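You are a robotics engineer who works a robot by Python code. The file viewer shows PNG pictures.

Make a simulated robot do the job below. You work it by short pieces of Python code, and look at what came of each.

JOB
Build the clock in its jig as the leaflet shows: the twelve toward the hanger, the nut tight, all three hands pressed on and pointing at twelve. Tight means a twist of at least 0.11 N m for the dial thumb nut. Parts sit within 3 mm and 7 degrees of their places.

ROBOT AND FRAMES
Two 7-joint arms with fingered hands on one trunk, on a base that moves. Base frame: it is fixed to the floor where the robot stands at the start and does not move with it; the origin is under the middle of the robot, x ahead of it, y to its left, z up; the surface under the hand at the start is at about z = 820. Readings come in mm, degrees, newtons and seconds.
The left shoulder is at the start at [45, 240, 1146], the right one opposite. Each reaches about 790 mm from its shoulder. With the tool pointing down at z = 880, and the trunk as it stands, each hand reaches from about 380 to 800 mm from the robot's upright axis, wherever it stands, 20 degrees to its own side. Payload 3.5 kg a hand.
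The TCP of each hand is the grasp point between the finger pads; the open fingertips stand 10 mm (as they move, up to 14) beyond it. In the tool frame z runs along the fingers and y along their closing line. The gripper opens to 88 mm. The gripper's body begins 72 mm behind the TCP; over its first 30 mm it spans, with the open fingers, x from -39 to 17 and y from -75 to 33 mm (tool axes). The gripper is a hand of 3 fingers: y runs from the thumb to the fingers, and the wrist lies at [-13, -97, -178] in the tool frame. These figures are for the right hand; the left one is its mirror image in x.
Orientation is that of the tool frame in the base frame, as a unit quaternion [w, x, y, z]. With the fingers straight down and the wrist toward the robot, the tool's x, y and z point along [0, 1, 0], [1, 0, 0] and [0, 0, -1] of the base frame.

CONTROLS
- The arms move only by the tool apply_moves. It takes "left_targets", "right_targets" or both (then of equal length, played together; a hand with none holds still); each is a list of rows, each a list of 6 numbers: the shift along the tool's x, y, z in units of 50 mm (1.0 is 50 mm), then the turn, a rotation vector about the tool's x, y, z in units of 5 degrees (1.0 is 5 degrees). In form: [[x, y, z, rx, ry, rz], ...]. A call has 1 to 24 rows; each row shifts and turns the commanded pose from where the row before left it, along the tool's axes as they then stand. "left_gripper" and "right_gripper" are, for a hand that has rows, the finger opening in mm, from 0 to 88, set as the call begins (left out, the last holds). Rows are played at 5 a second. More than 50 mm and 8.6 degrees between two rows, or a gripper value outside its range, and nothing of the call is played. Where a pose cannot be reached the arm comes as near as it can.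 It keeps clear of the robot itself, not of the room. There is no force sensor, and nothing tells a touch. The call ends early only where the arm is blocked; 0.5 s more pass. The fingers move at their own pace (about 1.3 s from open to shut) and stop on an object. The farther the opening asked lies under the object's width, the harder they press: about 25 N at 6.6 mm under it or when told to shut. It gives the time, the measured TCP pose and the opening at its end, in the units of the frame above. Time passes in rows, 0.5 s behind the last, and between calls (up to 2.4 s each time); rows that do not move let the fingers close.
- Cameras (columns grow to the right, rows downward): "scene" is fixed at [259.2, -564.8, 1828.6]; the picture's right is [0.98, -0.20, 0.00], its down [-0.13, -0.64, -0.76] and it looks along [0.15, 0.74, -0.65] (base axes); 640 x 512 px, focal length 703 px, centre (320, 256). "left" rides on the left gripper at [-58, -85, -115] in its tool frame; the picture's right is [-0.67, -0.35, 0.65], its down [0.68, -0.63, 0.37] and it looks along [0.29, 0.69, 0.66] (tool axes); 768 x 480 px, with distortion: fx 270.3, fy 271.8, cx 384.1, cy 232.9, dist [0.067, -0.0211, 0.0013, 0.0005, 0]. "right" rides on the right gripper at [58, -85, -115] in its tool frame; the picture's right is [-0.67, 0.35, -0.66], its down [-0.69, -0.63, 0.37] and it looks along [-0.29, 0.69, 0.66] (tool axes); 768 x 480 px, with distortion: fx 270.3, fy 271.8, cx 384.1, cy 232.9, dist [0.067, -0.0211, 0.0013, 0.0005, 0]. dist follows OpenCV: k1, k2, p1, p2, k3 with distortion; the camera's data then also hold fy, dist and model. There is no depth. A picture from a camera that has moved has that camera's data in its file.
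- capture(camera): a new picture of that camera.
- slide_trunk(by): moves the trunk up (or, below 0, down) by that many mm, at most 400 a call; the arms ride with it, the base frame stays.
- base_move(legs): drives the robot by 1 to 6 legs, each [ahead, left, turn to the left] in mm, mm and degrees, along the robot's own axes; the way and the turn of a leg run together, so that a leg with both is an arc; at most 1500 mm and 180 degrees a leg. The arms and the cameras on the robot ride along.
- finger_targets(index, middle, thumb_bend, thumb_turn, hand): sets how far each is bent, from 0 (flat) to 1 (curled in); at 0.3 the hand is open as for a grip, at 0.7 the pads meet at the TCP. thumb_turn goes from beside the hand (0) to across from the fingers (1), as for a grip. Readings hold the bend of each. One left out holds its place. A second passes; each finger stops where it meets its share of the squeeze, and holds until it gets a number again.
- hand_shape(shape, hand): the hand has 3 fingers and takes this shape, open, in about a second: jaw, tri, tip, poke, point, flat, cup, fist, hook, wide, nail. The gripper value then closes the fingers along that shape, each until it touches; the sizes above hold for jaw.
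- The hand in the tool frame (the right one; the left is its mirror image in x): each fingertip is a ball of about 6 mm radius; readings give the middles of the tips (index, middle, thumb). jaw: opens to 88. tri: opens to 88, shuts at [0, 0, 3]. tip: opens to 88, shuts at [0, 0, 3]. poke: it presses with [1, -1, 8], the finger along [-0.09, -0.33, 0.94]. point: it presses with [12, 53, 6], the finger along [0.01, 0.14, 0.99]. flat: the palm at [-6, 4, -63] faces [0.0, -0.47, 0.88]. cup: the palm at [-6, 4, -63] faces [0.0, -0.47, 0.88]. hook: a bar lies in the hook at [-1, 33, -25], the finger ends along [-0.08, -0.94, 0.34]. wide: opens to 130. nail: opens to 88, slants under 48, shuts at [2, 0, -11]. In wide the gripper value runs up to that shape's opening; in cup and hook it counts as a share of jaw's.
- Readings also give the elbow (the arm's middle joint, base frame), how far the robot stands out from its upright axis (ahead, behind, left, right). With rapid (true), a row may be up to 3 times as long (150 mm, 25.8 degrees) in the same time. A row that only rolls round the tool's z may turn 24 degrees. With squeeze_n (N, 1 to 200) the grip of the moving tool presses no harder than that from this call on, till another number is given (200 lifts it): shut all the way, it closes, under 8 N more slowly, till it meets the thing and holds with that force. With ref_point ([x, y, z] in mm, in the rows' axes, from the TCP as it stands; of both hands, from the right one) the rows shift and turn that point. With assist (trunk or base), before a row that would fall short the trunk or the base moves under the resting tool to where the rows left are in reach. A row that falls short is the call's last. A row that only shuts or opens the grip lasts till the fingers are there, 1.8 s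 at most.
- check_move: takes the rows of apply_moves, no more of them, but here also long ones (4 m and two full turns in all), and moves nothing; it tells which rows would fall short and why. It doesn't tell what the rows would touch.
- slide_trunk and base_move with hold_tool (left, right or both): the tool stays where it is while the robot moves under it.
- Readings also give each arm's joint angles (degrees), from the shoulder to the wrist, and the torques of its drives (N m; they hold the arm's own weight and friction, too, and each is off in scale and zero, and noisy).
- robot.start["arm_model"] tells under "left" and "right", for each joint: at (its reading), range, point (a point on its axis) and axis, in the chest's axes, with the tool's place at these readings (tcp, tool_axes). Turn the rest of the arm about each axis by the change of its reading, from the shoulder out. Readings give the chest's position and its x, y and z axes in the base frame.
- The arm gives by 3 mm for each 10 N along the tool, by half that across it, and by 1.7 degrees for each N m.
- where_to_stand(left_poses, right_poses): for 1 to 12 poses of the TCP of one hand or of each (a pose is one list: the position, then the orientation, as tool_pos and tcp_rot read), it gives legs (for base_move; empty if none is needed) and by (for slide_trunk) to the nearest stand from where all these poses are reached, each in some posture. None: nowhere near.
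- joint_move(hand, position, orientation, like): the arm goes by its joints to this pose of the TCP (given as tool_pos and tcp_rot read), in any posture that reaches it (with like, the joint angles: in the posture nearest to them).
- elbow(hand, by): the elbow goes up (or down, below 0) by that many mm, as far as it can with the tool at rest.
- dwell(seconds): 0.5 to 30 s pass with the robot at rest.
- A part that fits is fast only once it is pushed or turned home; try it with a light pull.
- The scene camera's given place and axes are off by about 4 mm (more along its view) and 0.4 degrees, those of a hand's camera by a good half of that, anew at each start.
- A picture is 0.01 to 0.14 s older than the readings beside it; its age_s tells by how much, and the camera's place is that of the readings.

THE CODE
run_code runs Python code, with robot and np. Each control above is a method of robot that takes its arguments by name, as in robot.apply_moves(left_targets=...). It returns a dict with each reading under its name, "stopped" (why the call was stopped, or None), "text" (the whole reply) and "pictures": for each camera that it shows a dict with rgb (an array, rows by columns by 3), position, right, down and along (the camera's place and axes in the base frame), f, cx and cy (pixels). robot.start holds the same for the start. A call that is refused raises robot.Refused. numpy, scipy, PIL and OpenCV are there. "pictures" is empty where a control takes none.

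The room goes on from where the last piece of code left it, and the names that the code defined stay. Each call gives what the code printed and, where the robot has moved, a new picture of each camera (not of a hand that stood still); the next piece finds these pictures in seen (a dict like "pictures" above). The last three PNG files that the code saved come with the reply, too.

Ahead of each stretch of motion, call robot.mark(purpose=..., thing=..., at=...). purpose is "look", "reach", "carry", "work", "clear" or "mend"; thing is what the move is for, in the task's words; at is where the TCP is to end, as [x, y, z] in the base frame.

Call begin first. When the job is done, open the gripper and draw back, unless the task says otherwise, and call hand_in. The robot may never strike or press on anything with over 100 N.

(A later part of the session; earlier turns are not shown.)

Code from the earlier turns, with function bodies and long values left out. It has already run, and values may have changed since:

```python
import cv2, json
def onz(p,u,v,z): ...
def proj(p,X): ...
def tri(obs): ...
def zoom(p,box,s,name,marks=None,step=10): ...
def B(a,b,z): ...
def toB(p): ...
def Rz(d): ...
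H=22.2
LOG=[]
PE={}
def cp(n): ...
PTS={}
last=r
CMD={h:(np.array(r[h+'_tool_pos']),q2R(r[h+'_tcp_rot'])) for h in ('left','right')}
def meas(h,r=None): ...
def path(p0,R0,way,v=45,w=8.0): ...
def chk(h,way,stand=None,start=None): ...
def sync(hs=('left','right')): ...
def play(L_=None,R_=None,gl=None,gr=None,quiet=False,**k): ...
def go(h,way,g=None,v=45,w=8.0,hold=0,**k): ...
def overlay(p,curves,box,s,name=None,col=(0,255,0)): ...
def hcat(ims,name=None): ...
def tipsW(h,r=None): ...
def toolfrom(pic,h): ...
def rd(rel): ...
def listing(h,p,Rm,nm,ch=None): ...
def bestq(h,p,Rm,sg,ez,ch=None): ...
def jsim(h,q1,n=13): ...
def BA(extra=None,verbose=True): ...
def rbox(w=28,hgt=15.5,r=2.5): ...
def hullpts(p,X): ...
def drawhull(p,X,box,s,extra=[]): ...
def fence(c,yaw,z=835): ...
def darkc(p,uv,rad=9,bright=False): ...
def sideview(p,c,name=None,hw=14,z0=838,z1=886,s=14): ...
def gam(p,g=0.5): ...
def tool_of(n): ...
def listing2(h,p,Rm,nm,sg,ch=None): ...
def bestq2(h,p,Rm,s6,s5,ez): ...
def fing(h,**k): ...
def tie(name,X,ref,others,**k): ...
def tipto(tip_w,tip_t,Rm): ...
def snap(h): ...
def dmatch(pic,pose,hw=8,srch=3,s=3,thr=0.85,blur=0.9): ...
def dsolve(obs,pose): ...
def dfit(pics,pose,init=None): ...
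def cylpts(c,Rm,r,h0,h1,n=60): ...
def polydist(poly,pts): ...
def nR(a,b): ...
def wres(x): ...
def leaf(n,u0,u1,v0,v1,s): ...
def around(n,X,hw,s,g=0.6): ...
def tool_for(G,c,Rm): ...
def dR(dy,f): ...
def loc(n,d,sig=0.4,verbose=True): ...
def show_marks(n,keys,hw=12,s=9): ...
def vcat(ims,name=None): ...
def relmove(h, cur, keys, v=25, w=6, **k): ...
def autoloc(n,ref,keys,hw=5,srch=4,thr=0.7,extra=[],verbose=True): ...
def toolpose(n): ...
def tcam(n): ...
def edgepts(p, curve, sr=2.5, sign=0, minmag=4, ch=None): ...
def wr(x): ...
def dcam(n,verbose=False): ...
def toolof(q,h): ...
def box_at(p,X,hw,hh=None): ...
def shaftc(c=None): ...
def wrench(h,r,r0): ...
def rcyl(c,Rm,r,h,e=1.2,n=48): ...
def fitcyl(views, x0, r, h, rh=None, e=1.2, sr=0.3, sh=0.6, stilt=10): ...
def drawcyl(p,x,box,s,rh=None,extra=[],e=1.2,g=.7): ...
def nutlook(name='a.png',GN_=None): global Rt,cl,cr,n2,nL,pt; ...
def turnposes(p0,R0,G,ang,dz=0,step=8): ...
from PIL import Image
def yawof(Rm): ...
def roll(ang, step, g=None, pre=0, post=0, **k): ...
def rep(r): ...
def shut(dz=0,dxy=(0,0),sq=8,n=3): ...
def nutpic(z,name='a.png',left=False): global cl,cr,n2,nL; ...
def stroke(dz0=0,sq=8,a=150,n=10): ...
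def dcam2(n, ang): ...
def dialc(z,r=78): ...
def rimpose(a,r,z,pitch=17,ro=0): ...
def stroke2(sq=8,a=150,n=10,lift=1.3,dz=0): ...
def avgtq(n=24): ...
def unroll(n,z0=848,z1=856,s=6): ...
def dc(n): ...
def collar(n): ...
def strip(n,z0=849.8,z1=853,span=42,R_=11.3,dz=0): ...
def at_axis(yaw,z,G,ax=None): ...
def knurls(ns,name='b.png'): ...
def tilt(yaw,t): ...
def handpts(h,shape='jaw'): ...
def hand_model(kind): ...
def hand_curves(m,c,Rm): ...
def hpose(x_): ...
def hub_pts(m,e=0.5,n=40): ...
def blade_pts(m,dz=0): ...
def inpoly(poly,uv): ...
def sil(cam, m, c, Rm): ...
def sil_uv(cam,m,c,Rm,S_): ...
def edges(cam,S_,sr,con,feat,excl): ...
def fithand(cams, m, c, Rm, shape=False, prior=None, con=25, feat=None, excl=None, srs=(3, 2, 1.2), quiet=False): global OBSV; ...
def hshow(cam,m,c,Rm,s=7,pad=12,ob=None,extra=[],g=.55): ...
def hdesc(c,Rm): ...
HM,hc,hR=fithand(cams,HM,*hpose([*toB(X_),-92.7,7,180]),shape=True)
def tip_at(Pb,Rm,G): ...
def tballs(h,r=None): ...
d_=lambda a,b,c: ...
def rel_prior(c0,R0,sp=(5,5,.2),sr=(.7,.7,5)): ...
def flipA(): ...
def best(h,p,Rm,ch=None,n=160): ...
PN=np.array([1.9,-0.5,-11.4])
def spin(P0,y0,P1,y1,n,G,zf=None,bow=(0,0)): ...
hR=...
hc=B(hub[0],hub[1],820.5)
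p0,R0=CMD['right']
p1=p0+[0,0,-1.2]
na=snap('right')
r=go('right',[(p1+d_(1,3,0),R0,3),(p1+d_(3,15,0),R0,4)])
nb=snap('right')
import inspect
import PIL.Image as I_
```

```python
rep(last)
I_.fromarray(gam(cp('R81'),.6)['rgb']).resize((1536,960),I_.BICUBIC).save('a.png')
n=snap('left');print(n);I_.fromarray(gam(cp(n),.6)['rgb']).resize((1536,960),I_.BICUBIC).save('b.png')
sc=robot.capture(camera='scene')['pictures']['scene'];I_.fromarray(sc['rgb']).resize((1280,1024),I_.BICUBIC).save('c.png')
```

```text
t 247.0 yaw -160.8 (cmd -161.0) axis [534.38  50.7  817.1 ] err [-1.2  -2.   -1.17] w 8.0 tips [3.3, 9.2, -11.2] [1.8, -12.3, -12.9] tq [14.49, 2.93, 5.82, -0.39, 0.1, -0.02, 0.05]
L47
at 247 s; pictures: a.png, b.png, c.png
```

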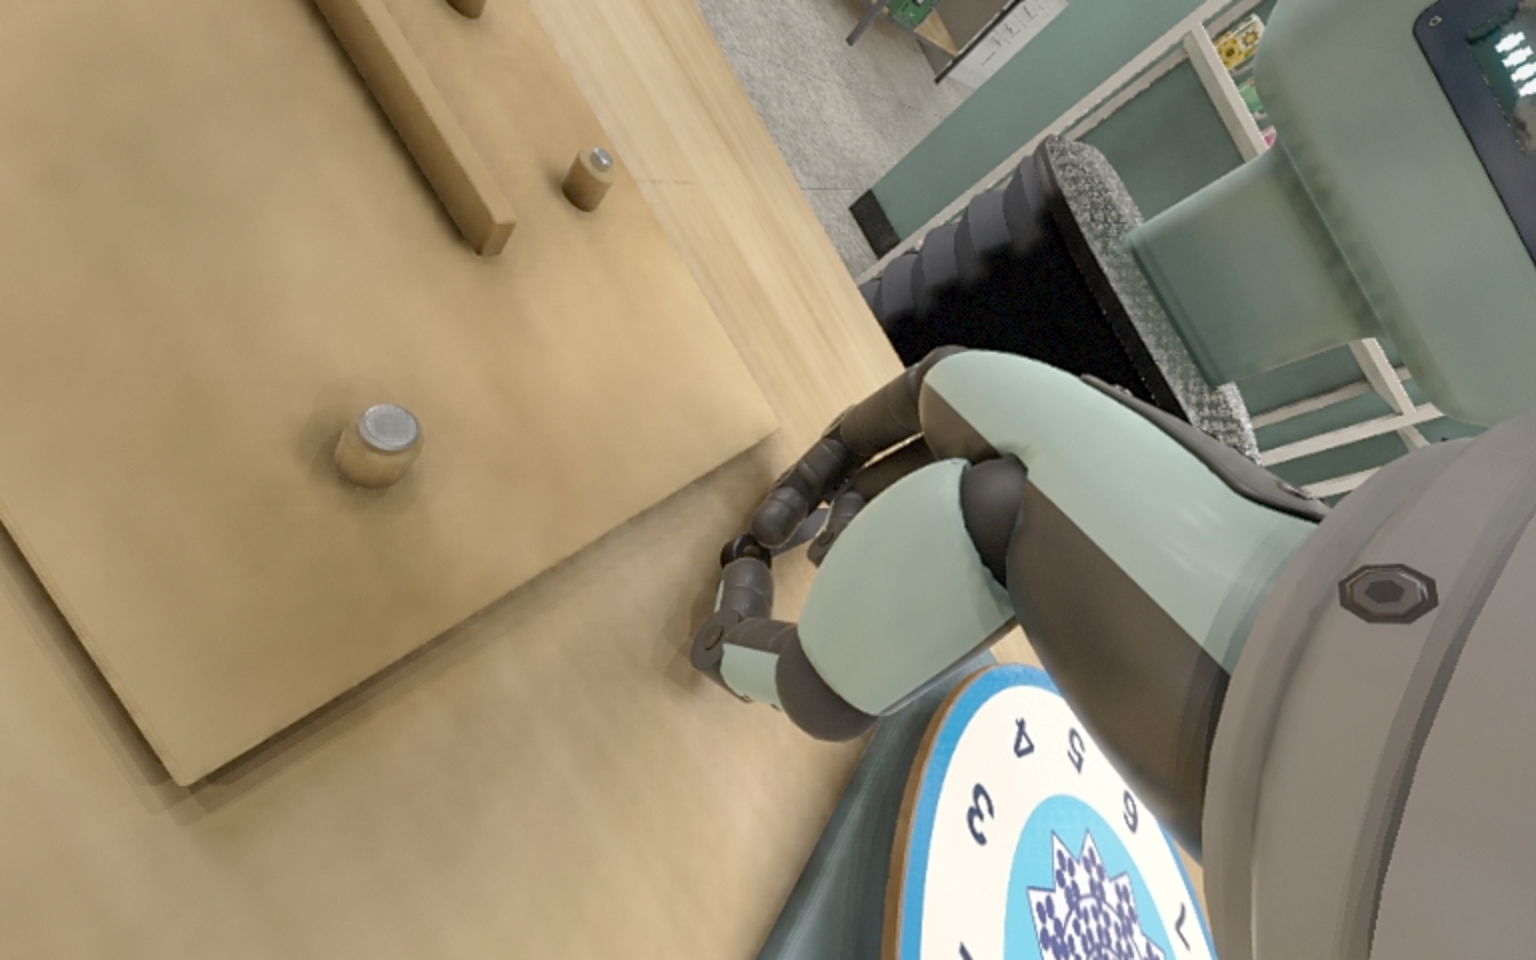

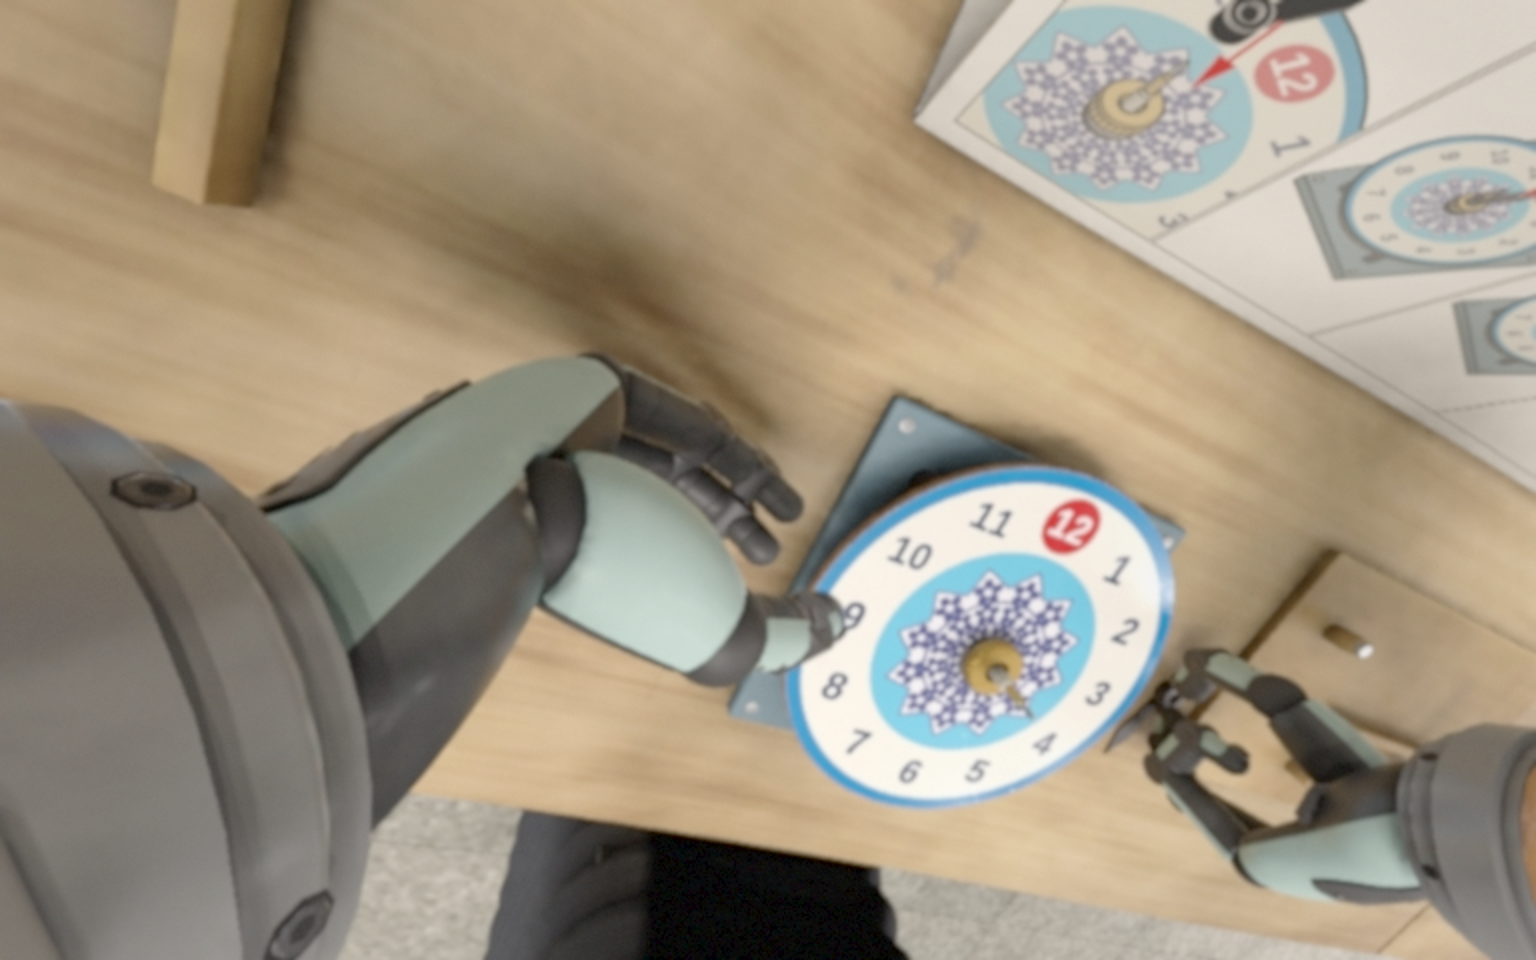

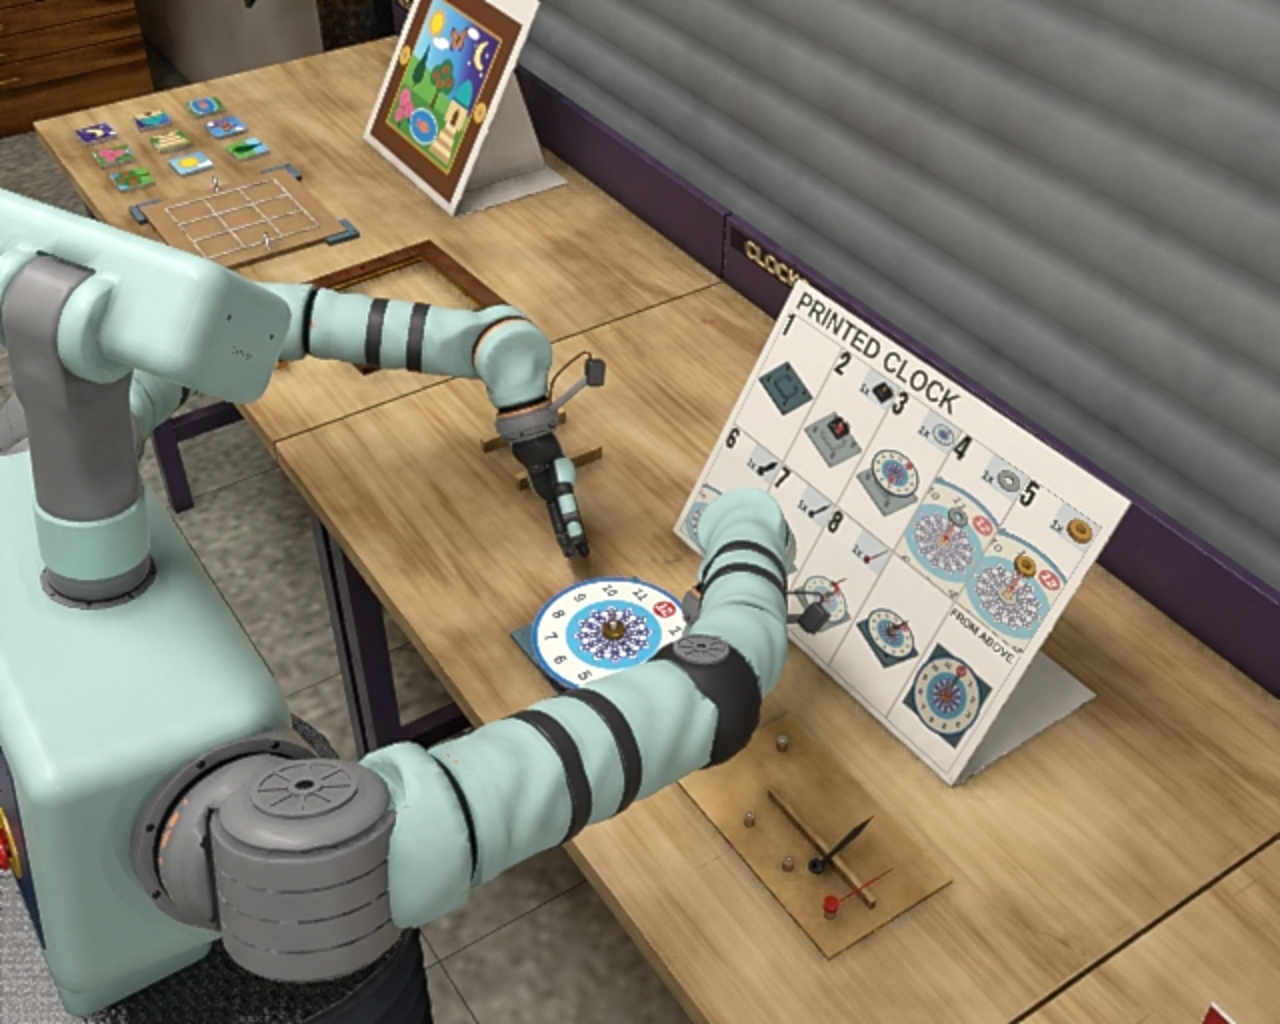

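```python
print(PE.get('R81'),PE.get('R80'))
c0=B(536.3,50.3,820.5);R0=Rz(H+172)
cam=cp('R81')
print(hdesc(hc,hR))
im1=hshow(cam,HM,c0,R0,s=12,pad=15)
camL=dcam('L47')
im2=hshow(camL,HM,c0,R0,s=12,pad=15)
Image.fromarray(im1).save('a.png');Image.fromarray(im2).save('b.png')
print(toB(toolpose('R81')[0]),toB(CMD['right'][0]),toB(CMD['right'][0]+CMD['right'][1]@PN))
```

```text
None None
foot [533.86  35.8  820.5 ] heading 168.6 blade rise 0.4 axis [0.01 0.   1.  ]
L47 dial seen at [538.14 185.58 848.76] twelve 0.85 tilt [ 0.06 -0.08] n 22 rms 0.07
[535.23  51.93 817.41] [535.82  53.84 818.27] [536.91  52.21 829.67]
at 247 s; pictures: a.png, b.png
```

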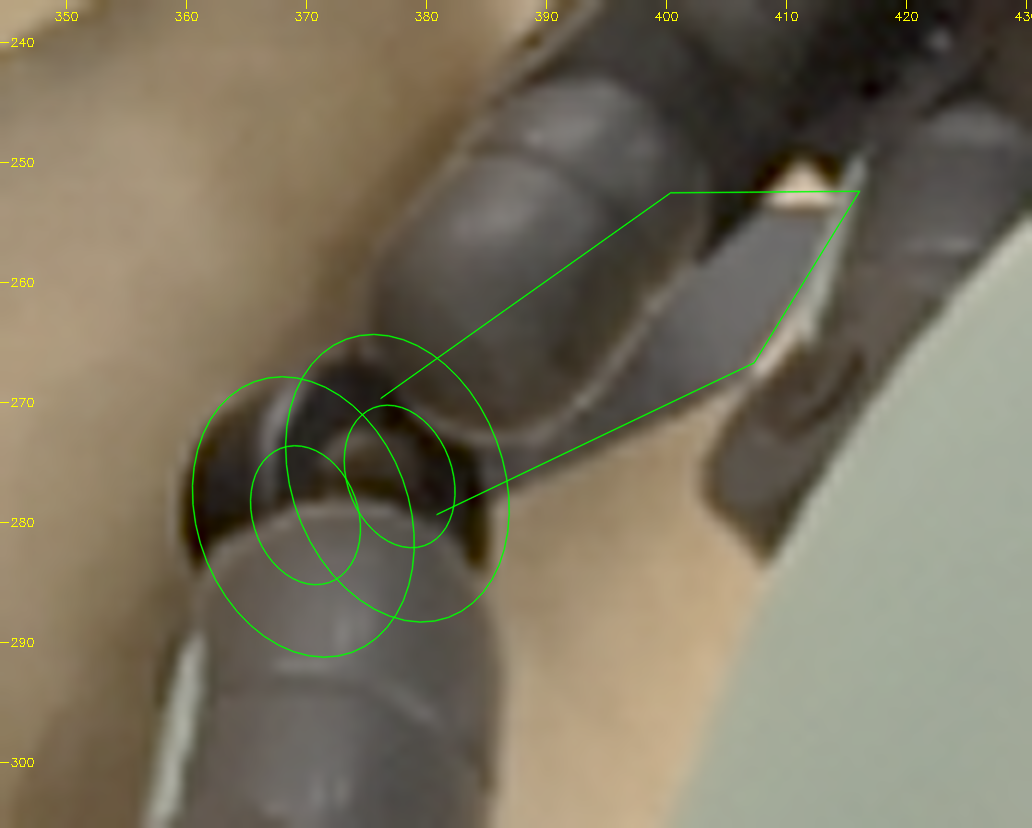

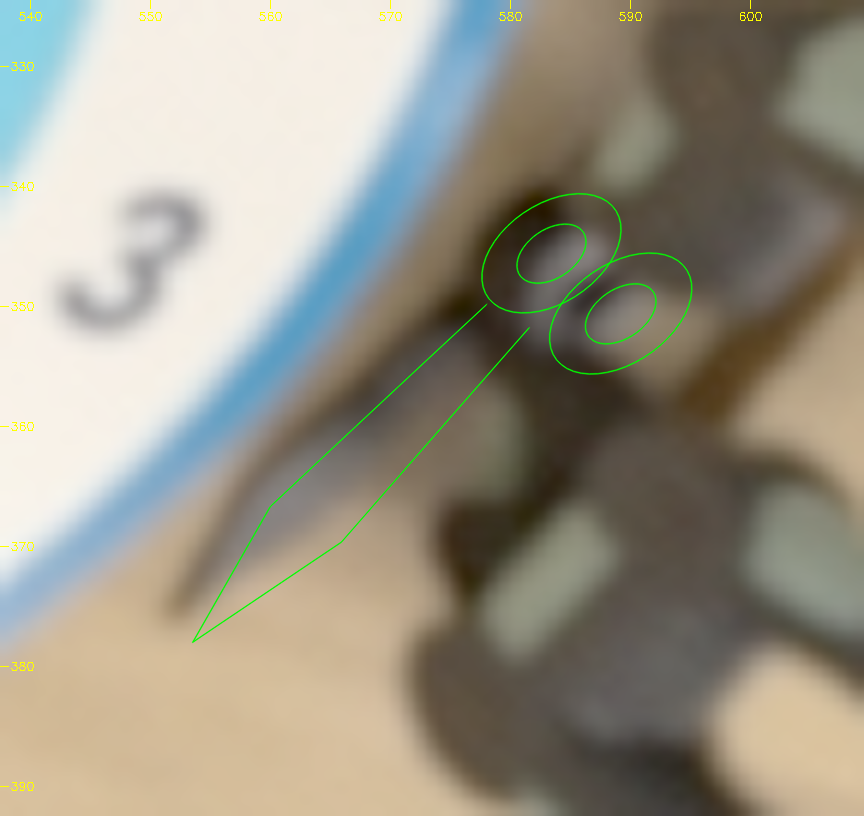

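```python
print(type(LOG),len(LOG))
rows=[]
for r in LOG[-70:]:
    if isinstance(r,dict) and r.get('right_shape')=='nail':
        p,Rm=meas('right',r);tw=tipsW('right',r)
        print('%6.1f w %5.1f yaw %6.1f tilt %4.1f'%(r['t'],r['right_gripper_width'],yawof(Rm),np.degrees(np.arccos(-Rm[2,2]))),r['right_fingertips'],'z',tw[[0,2],2].round(1),'mid',toB((tw[0]+tw[2])/2).round(1))
```

```text
t  0.1 [[1.8, 13.3, -10.2], [-7.5, -1.9, -50.6], [0.6, -16.0, -10.4]] z [856.9 857.1] mid [537.9 185.1 857. ]
 119.9 w  32.1 yaw  135.2 tilt  0.3 [[1.2, 21.9, -9.9], [-6.6, -3.3, -40.3], [0.7, -24.6, -10.7]] z [856.4 857.1] mid [538.7 185.  856.8]
 121.6 w  16.1 yaw  135.1 tilt  0.2 [[1.7, 12.9, -10.2], [-6.6, -3.5, -45.8], [2.6, -17.4, -10.9]] z [856.3 857. ] mid [538.8 183.1 856.6]
 124.0 w  15.7 yaw  -14.7 tilt  0.1 [[1.7, 12.9, -10.2], [-6.8, -2.4, -49.0], [1.1, -15.6, -10.9]] z [855.5 856.2] mid [539.2 186.8 855.9]
 127.2 w  33.1 yaw  135.0 tilt  0.6 [[1.2, 21.8, -10.7], [-6.5, -3.4, -39.6], [1.1, -23.2, -10.1]] z [857.1 856.1] mid [537.6 186.3 856.6]
 128.9 w  16.3 yaw  134.7 tilt  0.4 [[1.4, 13.0, -10.4], [-7.5, -2.4, -45.5], [2.8, -16.2, -11.8]] z [856.8 858. ] mid [537.6 184.6 857.4]
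 131.5 w  16.1 yaw  -15.1 tilt  0.1 [[1.4, 13.0, -10.4], [-7.5, -2.2, -49.2], [2.8, -16.2, -11.8]] z [856.3 857.7] mid [537.3 185.5 857. ]
 134.7 w  33.8 yaw  135.0 tilt  0.2 [[0.6, 24.2, -10.9], [-7.1, -3.3, -39.8], [0.8, -23.2, -11.0]] z [856.6 856.5] mid [538.2 187.9 856.6]
 136.4 w  16.9 yaw  134.8 tilt  0.1 [[2.8, 12.7, -10.4], [-7.1, -3.8, -45.3], [1.5, -15.8, -11.5]] z [854.7 855.8] mid [538.6 185.4 855.2]
 138.9 w  15.6 yaw  -15.1 tilt  0.5 [[2.8, 12.7, -10.4], [-6.8, -2.5, -50.3], [1.5, -15.8, -11.5]] z [856.3 857.5] mid [539.1 186.  856.9]
 142.0 w  33.6 yaw  135.1 tilt  0.5 [[0.5, 24.2, -10.8], [-6.4, -3.0, -38.3], [1.4, -23.8, -12.2]] z [856. 857.] mid [536.7 186.9 856.5]
 143.9 w  16.7 yaw  135.0 tilt  0.3 [[1.5, 12.5, -11.2], [-7.5, -2.7, -46.4], [1.8, -16.1, -12.0]] z [856.1 856.9] mid [537.9 184.5 856.5]
 146.3 w  16.8 yaw  -15.0 tilt  0.4 [[1.9, 13.5, -10.6], [-7.1, -1.4, -48.9], [1.8, -16.1, -12.0]] z [856.5 857.9] mid [537.9 186.6 857.2]
 149.6 w  32.1 yaw  135.1 tilt  0.6 [[1.5, 22.3, -9.7], [-6.7, -3.2, -40.2], [0.5, -22.2, -11.8]] z [854.2 855.9] mid [537.  187.4 855. ]
 151.6 w  16.6 yaw  135.1 tilt  0.3 [[3.1, 13.0, -9.3], [-6.9, -3.1, -46.8], [1.6, -15.6, -10.9]] z [852.9 854.3] mid [537.2 185.  853.6]
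 154.2 w  16.4 yaw  -14.8 tilt  0.2 [[2.2, 14.9, -9.6], [-6.6, -3.0, -48.9], [0.6, -16.3, -12.0]] z [854.3 856.6] mid [538.8 184.9 855.4]
 158.7 w  33.7 yaw  134.5 tilt  0.4 [[1.7, 22.6, -11.2], [-7.1, -2.9, -40.2], [0.3, -22.9, -10.9]] z [858.7 858.2] mid [537.3 186.7 858.4]
 160.1 w  33.7 yaw  135.1 tilt  0.3 [[1.7, 22.6, -11.2], [-7.1, -2.9, -40.2], [0.3, -22.9, -10.9]] z [858.8 858.3] mid [537.2 187.  858.5]
 160.8 w  33.7 yaw  135.1 tilt  0.3 [[1.7, 22.6, -11.2], [-7.1, -2.9, -40.2], [0.3, -22.9, -10.9]] z [858.6 858.1] mid [537.7 187.1 858.3]
 162.6 w  33.7 yaw  135.1 tilt  0.3 [[1.7, 22.6, -11.2], [-7.1, -2.9, -40.2], [0.3, -22.9, -10.9]] z [858.5 858. ] mid [537.6 187.  858.2]
 165.1 w  16.6 yaw  135.1 tilt  0.3 [[2.5, 13.4, -10.5], [-7.3, -2.4, -49.1], [2.3, -15.6, -11.5]] z [856.1 856.9] mid [538.3 186.2 856.5]
 169.3 w  16.3 yaw  -15.0 tilt  0.2 [[2.5, 13.4, -10.5], [-7.4, -2.1, -49.8], [2.3, -15.6, -11.5]] z [855.6 856.6] mid [538.1 184.  856.1]
 171.7 w  32.6 yaw  135.1 tilt  0.4 [[0.5, 22.6, -9.7], [-7.7, -2.9, -39.9], [1.2, -22.9, -10.9]] z [856.7 857.7] mid [539.5 187.3 857.2]
 172.7 w  20.0 yaw  135.0 tilt  0.0 [[2.0, 16.0, -10.6], [-7.7, -2.9, -39.9], [2.0, -16.2, -11.0]] z [854.7 855.1] mid [537.4 185.9 854.9]
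 175.1 w  16.4 yaw  -15.1 tilt  0.1 [[1.6, 14.6, -10.4], [-6.9, -2.6, -48.9], [1.9, -16.2, -11.7]] z [855.8 857.1] mid [538.5 184.4 856.5]
 177.4 w  32.8 yaw  135.1 tilt  0.3 [[0.9, 22.2, -10.1], [-7.6, -2.8, -39.2], [1.2, -23.8, -11.0]] z [857.3 858. ] mid [537.7 185.5 857.6]
 178.4 w  19.9 yaw  134.8 tilt  0.2 [[2.2, 14.0, -10.5], [-7.6, -2.8, -39.2], [1.4, -19.4, -10.6]] z [856.2 856.3] mid [537.6 184.1 856.3]
 181.2 w  15.3 yaw  -14.9 tilt  0.3 [[2.2, 13.3, -10.0], [-6.4, -1.6, -50.7], [1.2, -15.7, -11.2]] z [855.  856.3] mid [537.4 184.5 855.6]
 182.7 w  32.4 yaw   45.1 tilt  0.2 [[0.8, 23.5, -9.7], [-6.5, -2.4, -39.9], [0.3, -22.5, -11.2]] z [855.5 856.8] mid [539.3 184.6 856.2]
 184.2 w  17.0 yaw   44.8 tilt  0.1 [[2.3, 12.8, -9.3], [-6.1, -2.8, -42.6], [-0.3, -16.3, -11.7]] z [854.4 856.8] mid [539.6 183.5 855.6]
 185.4 w  13.6 yaw   15.1 tilt  0.0 [[1.7, 10.7, -10.7], [-6.7, -2.5, -49.7], [-2.2, -14.8, -11.5]] z [855.4 856.2] mid [539.7 179.7 855.8]
 187.4 w  33.3 yaw   35.0 tilt  0.2 [[1.0, 23.0, -10.4], [-7.3, -3.1, -39.6], [0.4, -23.4, -11.7]] z [856.3 857.6] mid [540.7 183.5 856.9]
 188.1 w  33.3 yaw   34.9 tilt  0.2 [[1.0, 23.0, -10.4], [-7.3, -3.1, -39.6], [0.4, -23.4, -11.7]] z [853.9 855. ] mid [538.4 186.8 854.4]
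 190.0 w  11.1 yaw   34.8 tilt  0.1 [[3.2, 10.6, -10.8], [-7.0, -3.7, -46.8], [0.8, -13.1, -11.6]] z [854.7 855.5] mid [536.5 187.  855.1]
 191.2 w   5.4 yaw   19.1 tilt  0.3 [[2.6, 6.0, -11.5], [-7.4, -1.9, -48.9], [1.4, -11.1, -12.3]] z [860.8 861.6] mid [536.9 187.1 861.2]
 192.9 w  36.3 yaw   35.0 tilt  0.2 [[1.1, 22.6, -10.9], [-7.1, -2.9, -40.4], [1.5, -22.8, -10.5]] z [853.4 853. ] mid [539.2 185.9 853.2]
 194.2 w  18.2 yaw   34.9 tilt  0.2 [[5.7, 13.4, -10.8], [-6.6, -2.6, -49.9], [1.8, -15.3, -11.6]] z [852.9 853.7] mid [537.5 186.2 853.3]
 195.3 w  17.7 yaw   25.1 tilt  0.3 [[5.7, 13.4, -10.8], [-6.6, -2.0, -48.9], [-0.7, -14.8, -13.0]] z [854.1 856.3] mid [537.3 185.6 855.2]
 196.2 w  17.1 yaw   13.0 tilt  0.2 [[8.5, 14.2, -10.9], [-6.6, -2.0, -48.9], [0.9, -14.3, -11.9]] z [852.7 853.7] mid [537.9 187.3 853.2]
 197.4 w  16.0 yaw    1.0 tilt  0.3 [[3.7, 14.2, -9.4], [-6.6, -2.0, -48.9], [1.8, -15.3, -12.1]] z [853.2 855.9] mid [536.2 188.7 854.6]
 199.3 w  32.7 yaw   39.9 tilt  0.3 [[1.0, 23.1, -10.0], [-7.4, -3.7, -40.1], [0.9, -22.9, -10.2]] z [904.2 904.4] mid [537.5 184.2 904.3]
 212.5 w  86.1 yaw   -0.0 tilt  0.2 [[0.4, 48.8, 2.2], [-8.1, -2.2, -37.1], [0.8, -49.0, 1.4]] z [876.8 877.8] mid [522.  -41.  877.3]
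 214.7 w  32.7 yaw   -0.0 tilt  0.2 [[1.2, 21.9, -11.3], [-7.7, -2.5, -40.4], [1.0, -22.9, -10.7]] z [845.6 845.2] mid [522.7 -44.7 845.4]
 217.1 w  31.2 yaw   -0.0 tilt  0.1 [[0.4, 22.4, -10.8], [-7.7, -2.5, -40.4], [1.0, -22.9, -10.7]] z [837.  836.9] mid [522.  -13.5 836.9]
 219.0 w  26.5 yaw   -0.0 tilt 38.2 [[1.4, 19.5, -10.8], [-8.3, -2.1, -40.1], [0.4, -19.2, -12.5]] z [850.6 852.6] mid [545.5 -20.6 851.6]
 221.2 w  82.2 yaw    0.1 tilt 38.0 [[0.1, 48.6, 2.4], [-8.3, -2.1, -40.1], [0.4, -49.4, 1.4]] z [847.4 847.9] mid [491.6 -45.5 847.6]
 222.0 w  82.5 yaw    0.1 tilt 38.0 [[0.1, 48.6, 2.4], [-8.3, -2.1, -40.1], [0.4, -49.4, 1.4]] z [836.5 837. ] mid [490.6 -44.1 836.7]
 223.9 w  78.2 yaw   -0.1 tilt 38.2 [[0.2, 49.9, 2.0], [-8.3, -2.1, -40.1], [0.4, -49.4, 1.4]] z [836.7 837.1] mid [493.4 -16.8 836.9]
 224.8 w  76.0 yaw   -0.0 tilt 38.1 [[2.0, 48.7, 1.5], [-8.3, -2.1, -40.1], [0.4, -49.4, 1.4]] z [844.3 845.6] mid [493.5 -15.3 844.9]
 227.5 w  23.5 yaw   -8.0 tilt 37.8 [[2.0, 17.6, -11.6], [-8.2, -3.0, -38.8], [1.7, -18.0, -12.3]] z [840.  840.8] mid [544.1 -19.7 840.4]
 228.3 w  23.6 yaw   -8.0 tilt 37.8 [[2.0, 17.6, -11.6], [-8.2, -3.0, -38.8], [1.7, -18.0, -12.3]] z [833.3 834.1] mid [543.7 -16.3 833.7]
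 229.8 w  10.6 yaw   -8.0 tilt 37.8 [[2.5, 10.3, -10.9], [-7.3, -2.3, -42.8], [1.8, -12.2, -11.9]] z [832.7 833.9] mid [543.2 -16.9 833.3]
 234.0 w   6.0 yaw   -8.2 tilt 61.8 [[3.0, 7.3, -11.1], [-7.3, -2.4, -44.8], [2.1, -11.5, -11.4]] z [880.7 880.1] mid [529.2   0.3 880.4]
 237.2 w   0.2 yaw   -8.1 tilt  0.4 [[4.4, 2.7, -10.3], [-7.3, -2.1, -47.2], [2.3, -6.5, -11.3]] z [833.2 834.2] mid [528.  -14.4 833.7]
 242.1 w  21.2 yaw -130.1 tilt  0.0 [[2.1, 16.9, -10.1], [-6.7, -3.0, -40.2], [0.9, -18.2, -10.9]] z [835.2 836. ] mid [531.2  35.  835.6]
 243.8 w  15.6 yaw -160.9 tilt  0.1 [[2.0, 13.5, -10.2], [-8.3, -2.8, -39.8], [1.9, -14.6, -10.9]] z [828.9 829.6] mid [533.6  35.4 829.3]
 245.5 w   8.7 yaw -160.8 tilt  0.1 [[3.3, 9.2, -11.2], [-6.8, -2.4, -44.4], [1.8, -12.3, -12.9]] z [828.  829.7] mid [535.1  35.3 828.8]
 247.0 w   8.0 yaw -160.8 tilt  0.1 [[3.3, 9.2, -11.2], [-6.8, -2.4, -44.4], [1.8, -12.3, -12.9]] z [828.3 830. ] mid [536.9  50.  829.1]
at 247 s; pictures: none, as the robot has not moved
```

```python
robot.mark(purpose='reach',thing='hour hand',at=B(536.3,50.3,815).tolist())
P0=toB(CMD['right'][0]+CMD['right'][1]@PN)
ps=[CMD['right']]*2+spin(P0,199,P0+[0,0,-0.3],231,4,PN)
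r=play(R_=ps,gr=19,squeeze_n=8)
n=snap('right');print(n);tw=tipsW('right');print(toB(tw[0]),toB(tw[2]))
Image.fromarray(gam(cp(n),.6)['rgb']).resize((1536,960),Image.BICUBIC).save('a.png')
Image.fromarray(hshow(cp(n),HM,c0,R0,s=10,pad=20)).save('b.png')
```

```text
t 249.5 chest [25.8, 129.0, 1143.0]
right [475.5 251.2 816.7] B [535.17  52.92 816.7 ] err [ 0.08 -0.08 -1.27] rot err [-0.18  0.37 -0.34] w 19.1 
   q [86.2, 14.3, -84.9, 56.2, 147.0, -141.9, -115.3] el [422.2, 78.8, 1083.0] tips [[2.0, 16.2, -9.9], [-7.3, -3.0, -40.4], [1.1, -17.4, -11.1]]
R82
[526.52  39.12 826.67] [547.12  65.68 827.71]
at 250 s; pictures: scene, right, a.png, b.png
```

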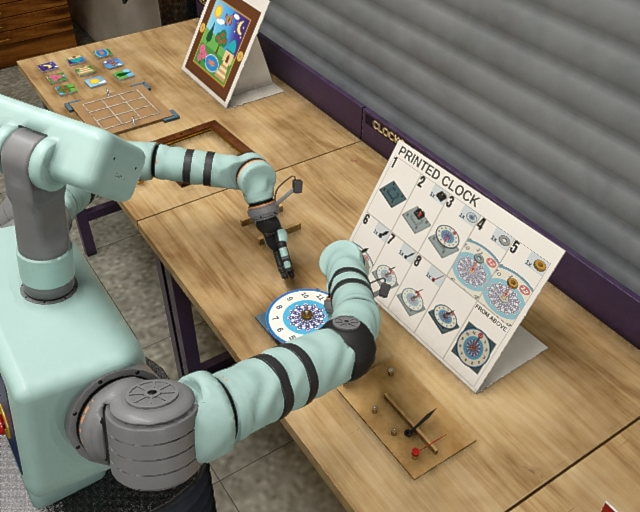

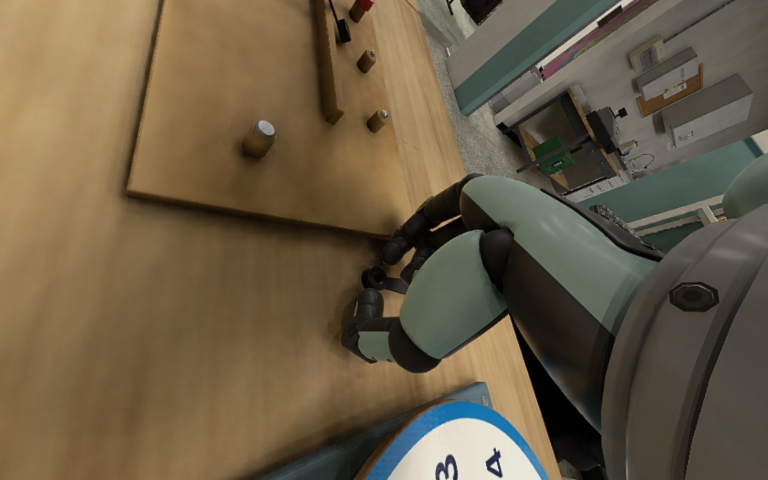

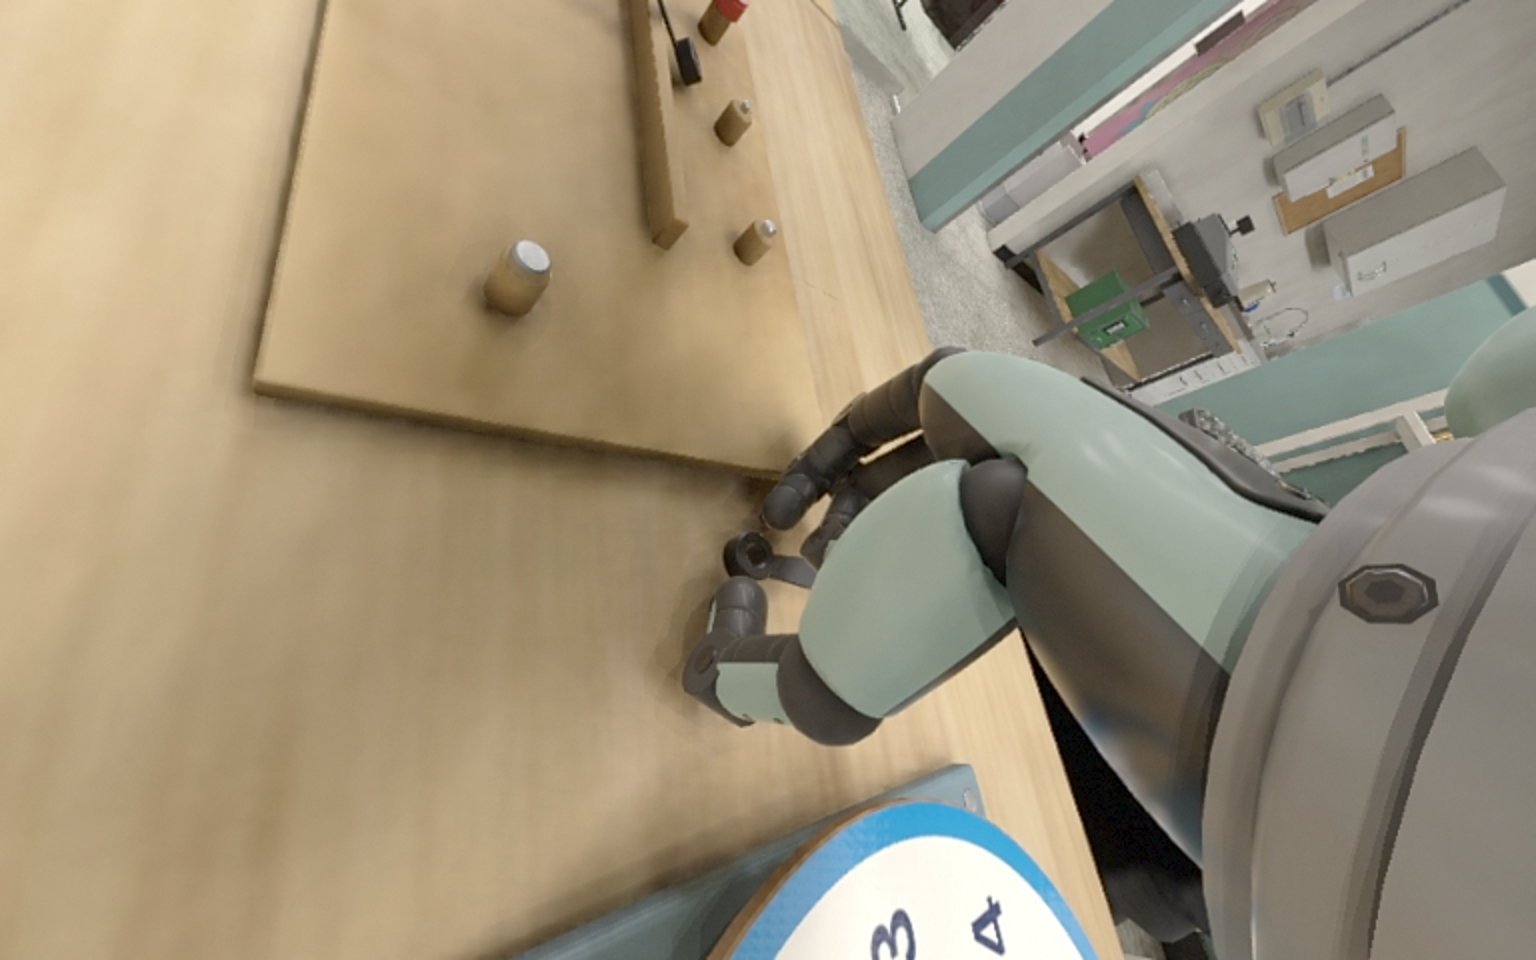

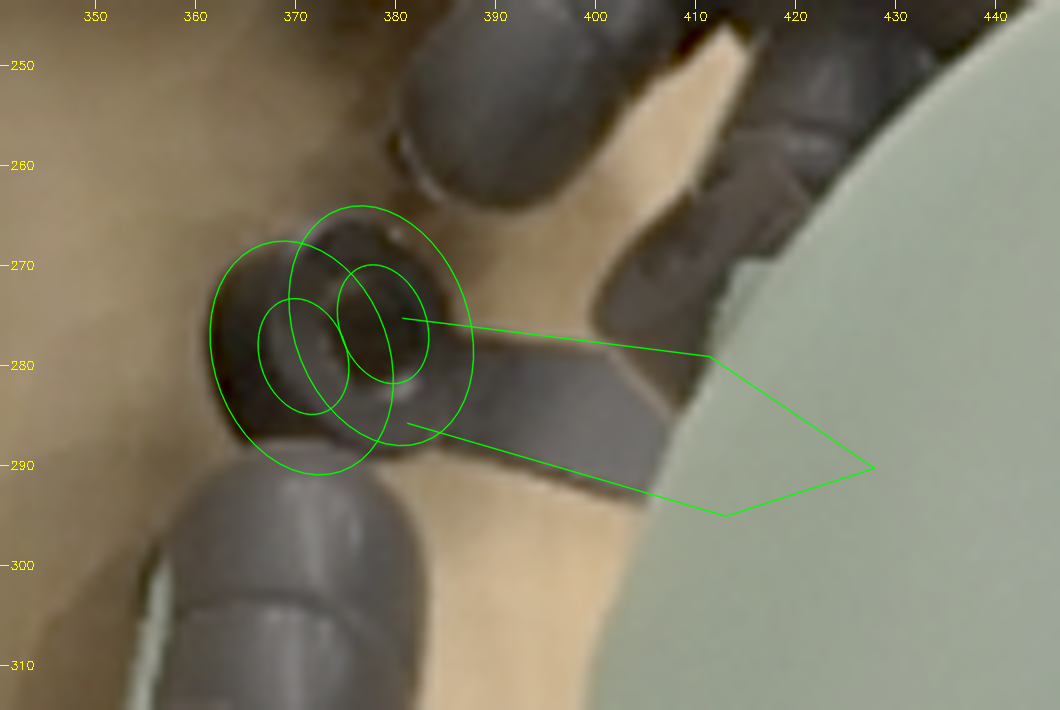

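```python
ks=['peg washer','peg hr','peg min','rail c','sNR','tray c3']
ims=[around('R82',PTS[k],14,10) for k in ks]
for k,im in zip(ks,ims):
    uv=proj(cp('R82'),PTS[k])[0];print(k,uv,toB(PTS[k]))
    cv2.circle(im,(int((uv[0]-int(uv[0]-14)+.5)*10),int((uv[1]-int(uv[1]-14)+.5)*10)),2,(0,255,0),-1)
Image.fromarray(hcat(ims)).save('a.png')
```

```text
peg washer [264.5  129.18] [597.83  -3.75 840.28]
peg hr [384.35 113.47] [522.79 -53.45 840.62]
peg min [372.04  53.2 ] [ 522.57 -108.42  840.02]
rail c [344.17 113.53] [553.39 -39.35 837.14]
sNR [485.14 400.37] [470.88 119.65 828.67]
tray c3 [127.48 193.02] [632.16  25.62 823.52]
at 250 s; pictures: a.png
```

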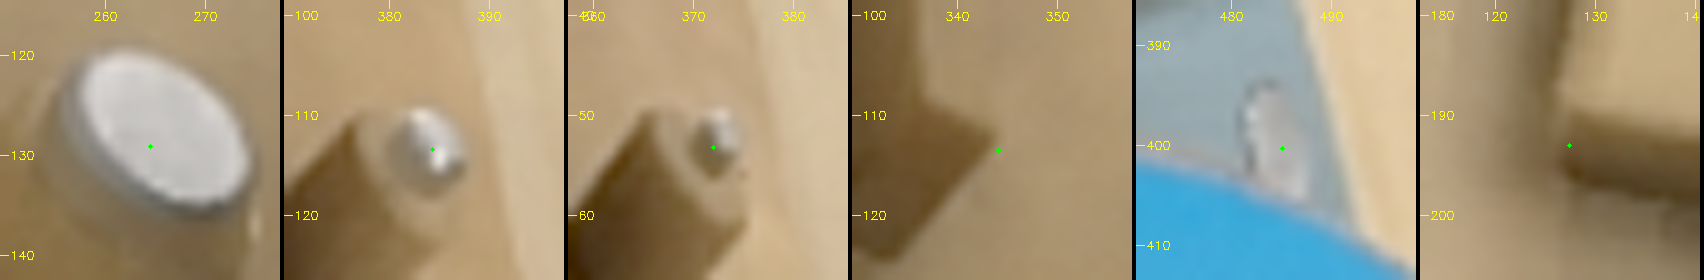

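```python
loc('R82',[('peg washer',(266.0,127.0)),('peg hr',(385.0,112.7)),('peg min',(372.8,52.3)),('rail c',(344.0,112.0)),('sNR',(484.6,400.3))])
tp,tR=toolpose('R82');print('tool',toB(tp),'PN',toB(tp+tR@PN),yawof(tR))
cam=cp('R82')
ex=[[(360,288),(372,287),(380,290),(384,300),(355,310)],[(399,265),(412,265),(440,280),(440,310),(403,297),(407,286),(399,278)]]
m2,c2,R2=fithand([cam],HM,c0,R0,shape=True,prior=rel_prior(c0,R0,sp=(5,5,.2),sr=(.5,.5,5)),con=12,excl=[ex])
print(hdesc(c2,R2))
print('hub in tool',tR.T@(c2-tp))
Image.fromarray(hshow(cam,m2,c2,R2,s=12,pad=20,ob=OBSV[0])).save('b.png')
tips=np.array(last['right_fingertips'])@tR.T+tp;print([toB(t) for t in tips])
```

```text
R82 PE [-0.23  0.59  0.16  0.02  0.04 -0.22] res [0.94 0.14 0.03 0.86 0.4 ]
tool [534.55  51.6  816.61] PN [536.44  50.79 827.99] -128.95269502243156
n [38] rms 0.20 sd [0.22 0.18 0.2  0.52 0.51 1.52 0.13 0.34 1.19 0.33 4.98 0.57 5.  ] {'r': np.float64(6.168358375461894), 'h': np.float64(6.981376628089322), 'rh': 3.1, 'bl': [(6.3, np.float64(2.836086129223996)), (np.float64(31.09923827371422), np.float64(5.000028182064208)), (np.float64(45.5), 0)], 'zb': np.float64(1.2491947147235167), 'th': 1.4}
foot [537.45  51.56 820.5 ] heading 172.6 blade rise -0.1 axis [-0.  0.  1.]
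hub in tool [ 2.26 -1.77 -3.92]
[array([526.  ,  37.74, 826.58]), array([531.11,  58.52, 857.04]), array([546.44,  64.44, 827.6 ])]
at 250 s; pictures: b.png
```

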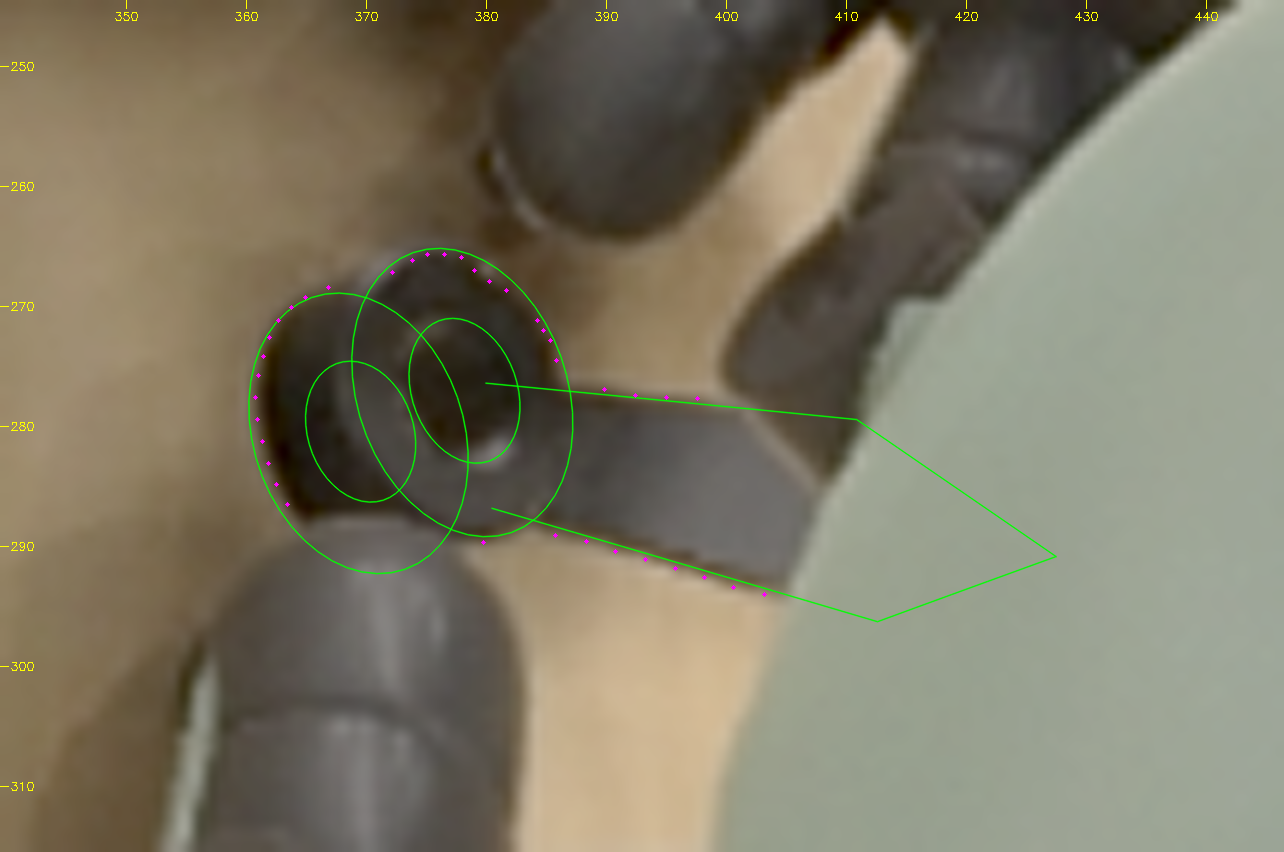

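```python
p,Rm=CMD['right'];p1=p+Rm@[0.2,-0.6,0]+[0,0,-1.6]
r=play(R_=[(p1,Rm)],quiet=True)
r=play(R_=[(p1,Rm)]*5,gr=0,squeeze_n=5)
n=snap('right');print(n);tw=tipsW('right');print(toB(tw[0]),toB(tw[2]),r['right_joint torques'])
Image.fromarray(hshow(cp(n),m2,c2,R2,s=10,pad=20)).save('b.png')
```

```text
t 251.9 chest [26.0, 129.0, 1143.0]
right [477.  250.5 815.9] B [536.29  51.7  815.9 ] err [ 1.22 -1.29 -0.47] rot err [-0.08  0.24 -0.34] w 7.7 
   q [86.0, 14.0, -84.8, 55.6, 146.6, -141.8, -115.6] el [423.3, 78.7, 1078.4] tips [[3.0, 8.8, -10.5], [-7.1, -2.1, -46.8], [1.4, -12.7, -11.8]]
R83
[533.08  42.99 826.41] [545.47  60.63 827.66] [14.28, 2.31, 5.99, -0.45, 0.06, -0.22, 0.04]
at 252 s; pictures: scene, right, b.png
```

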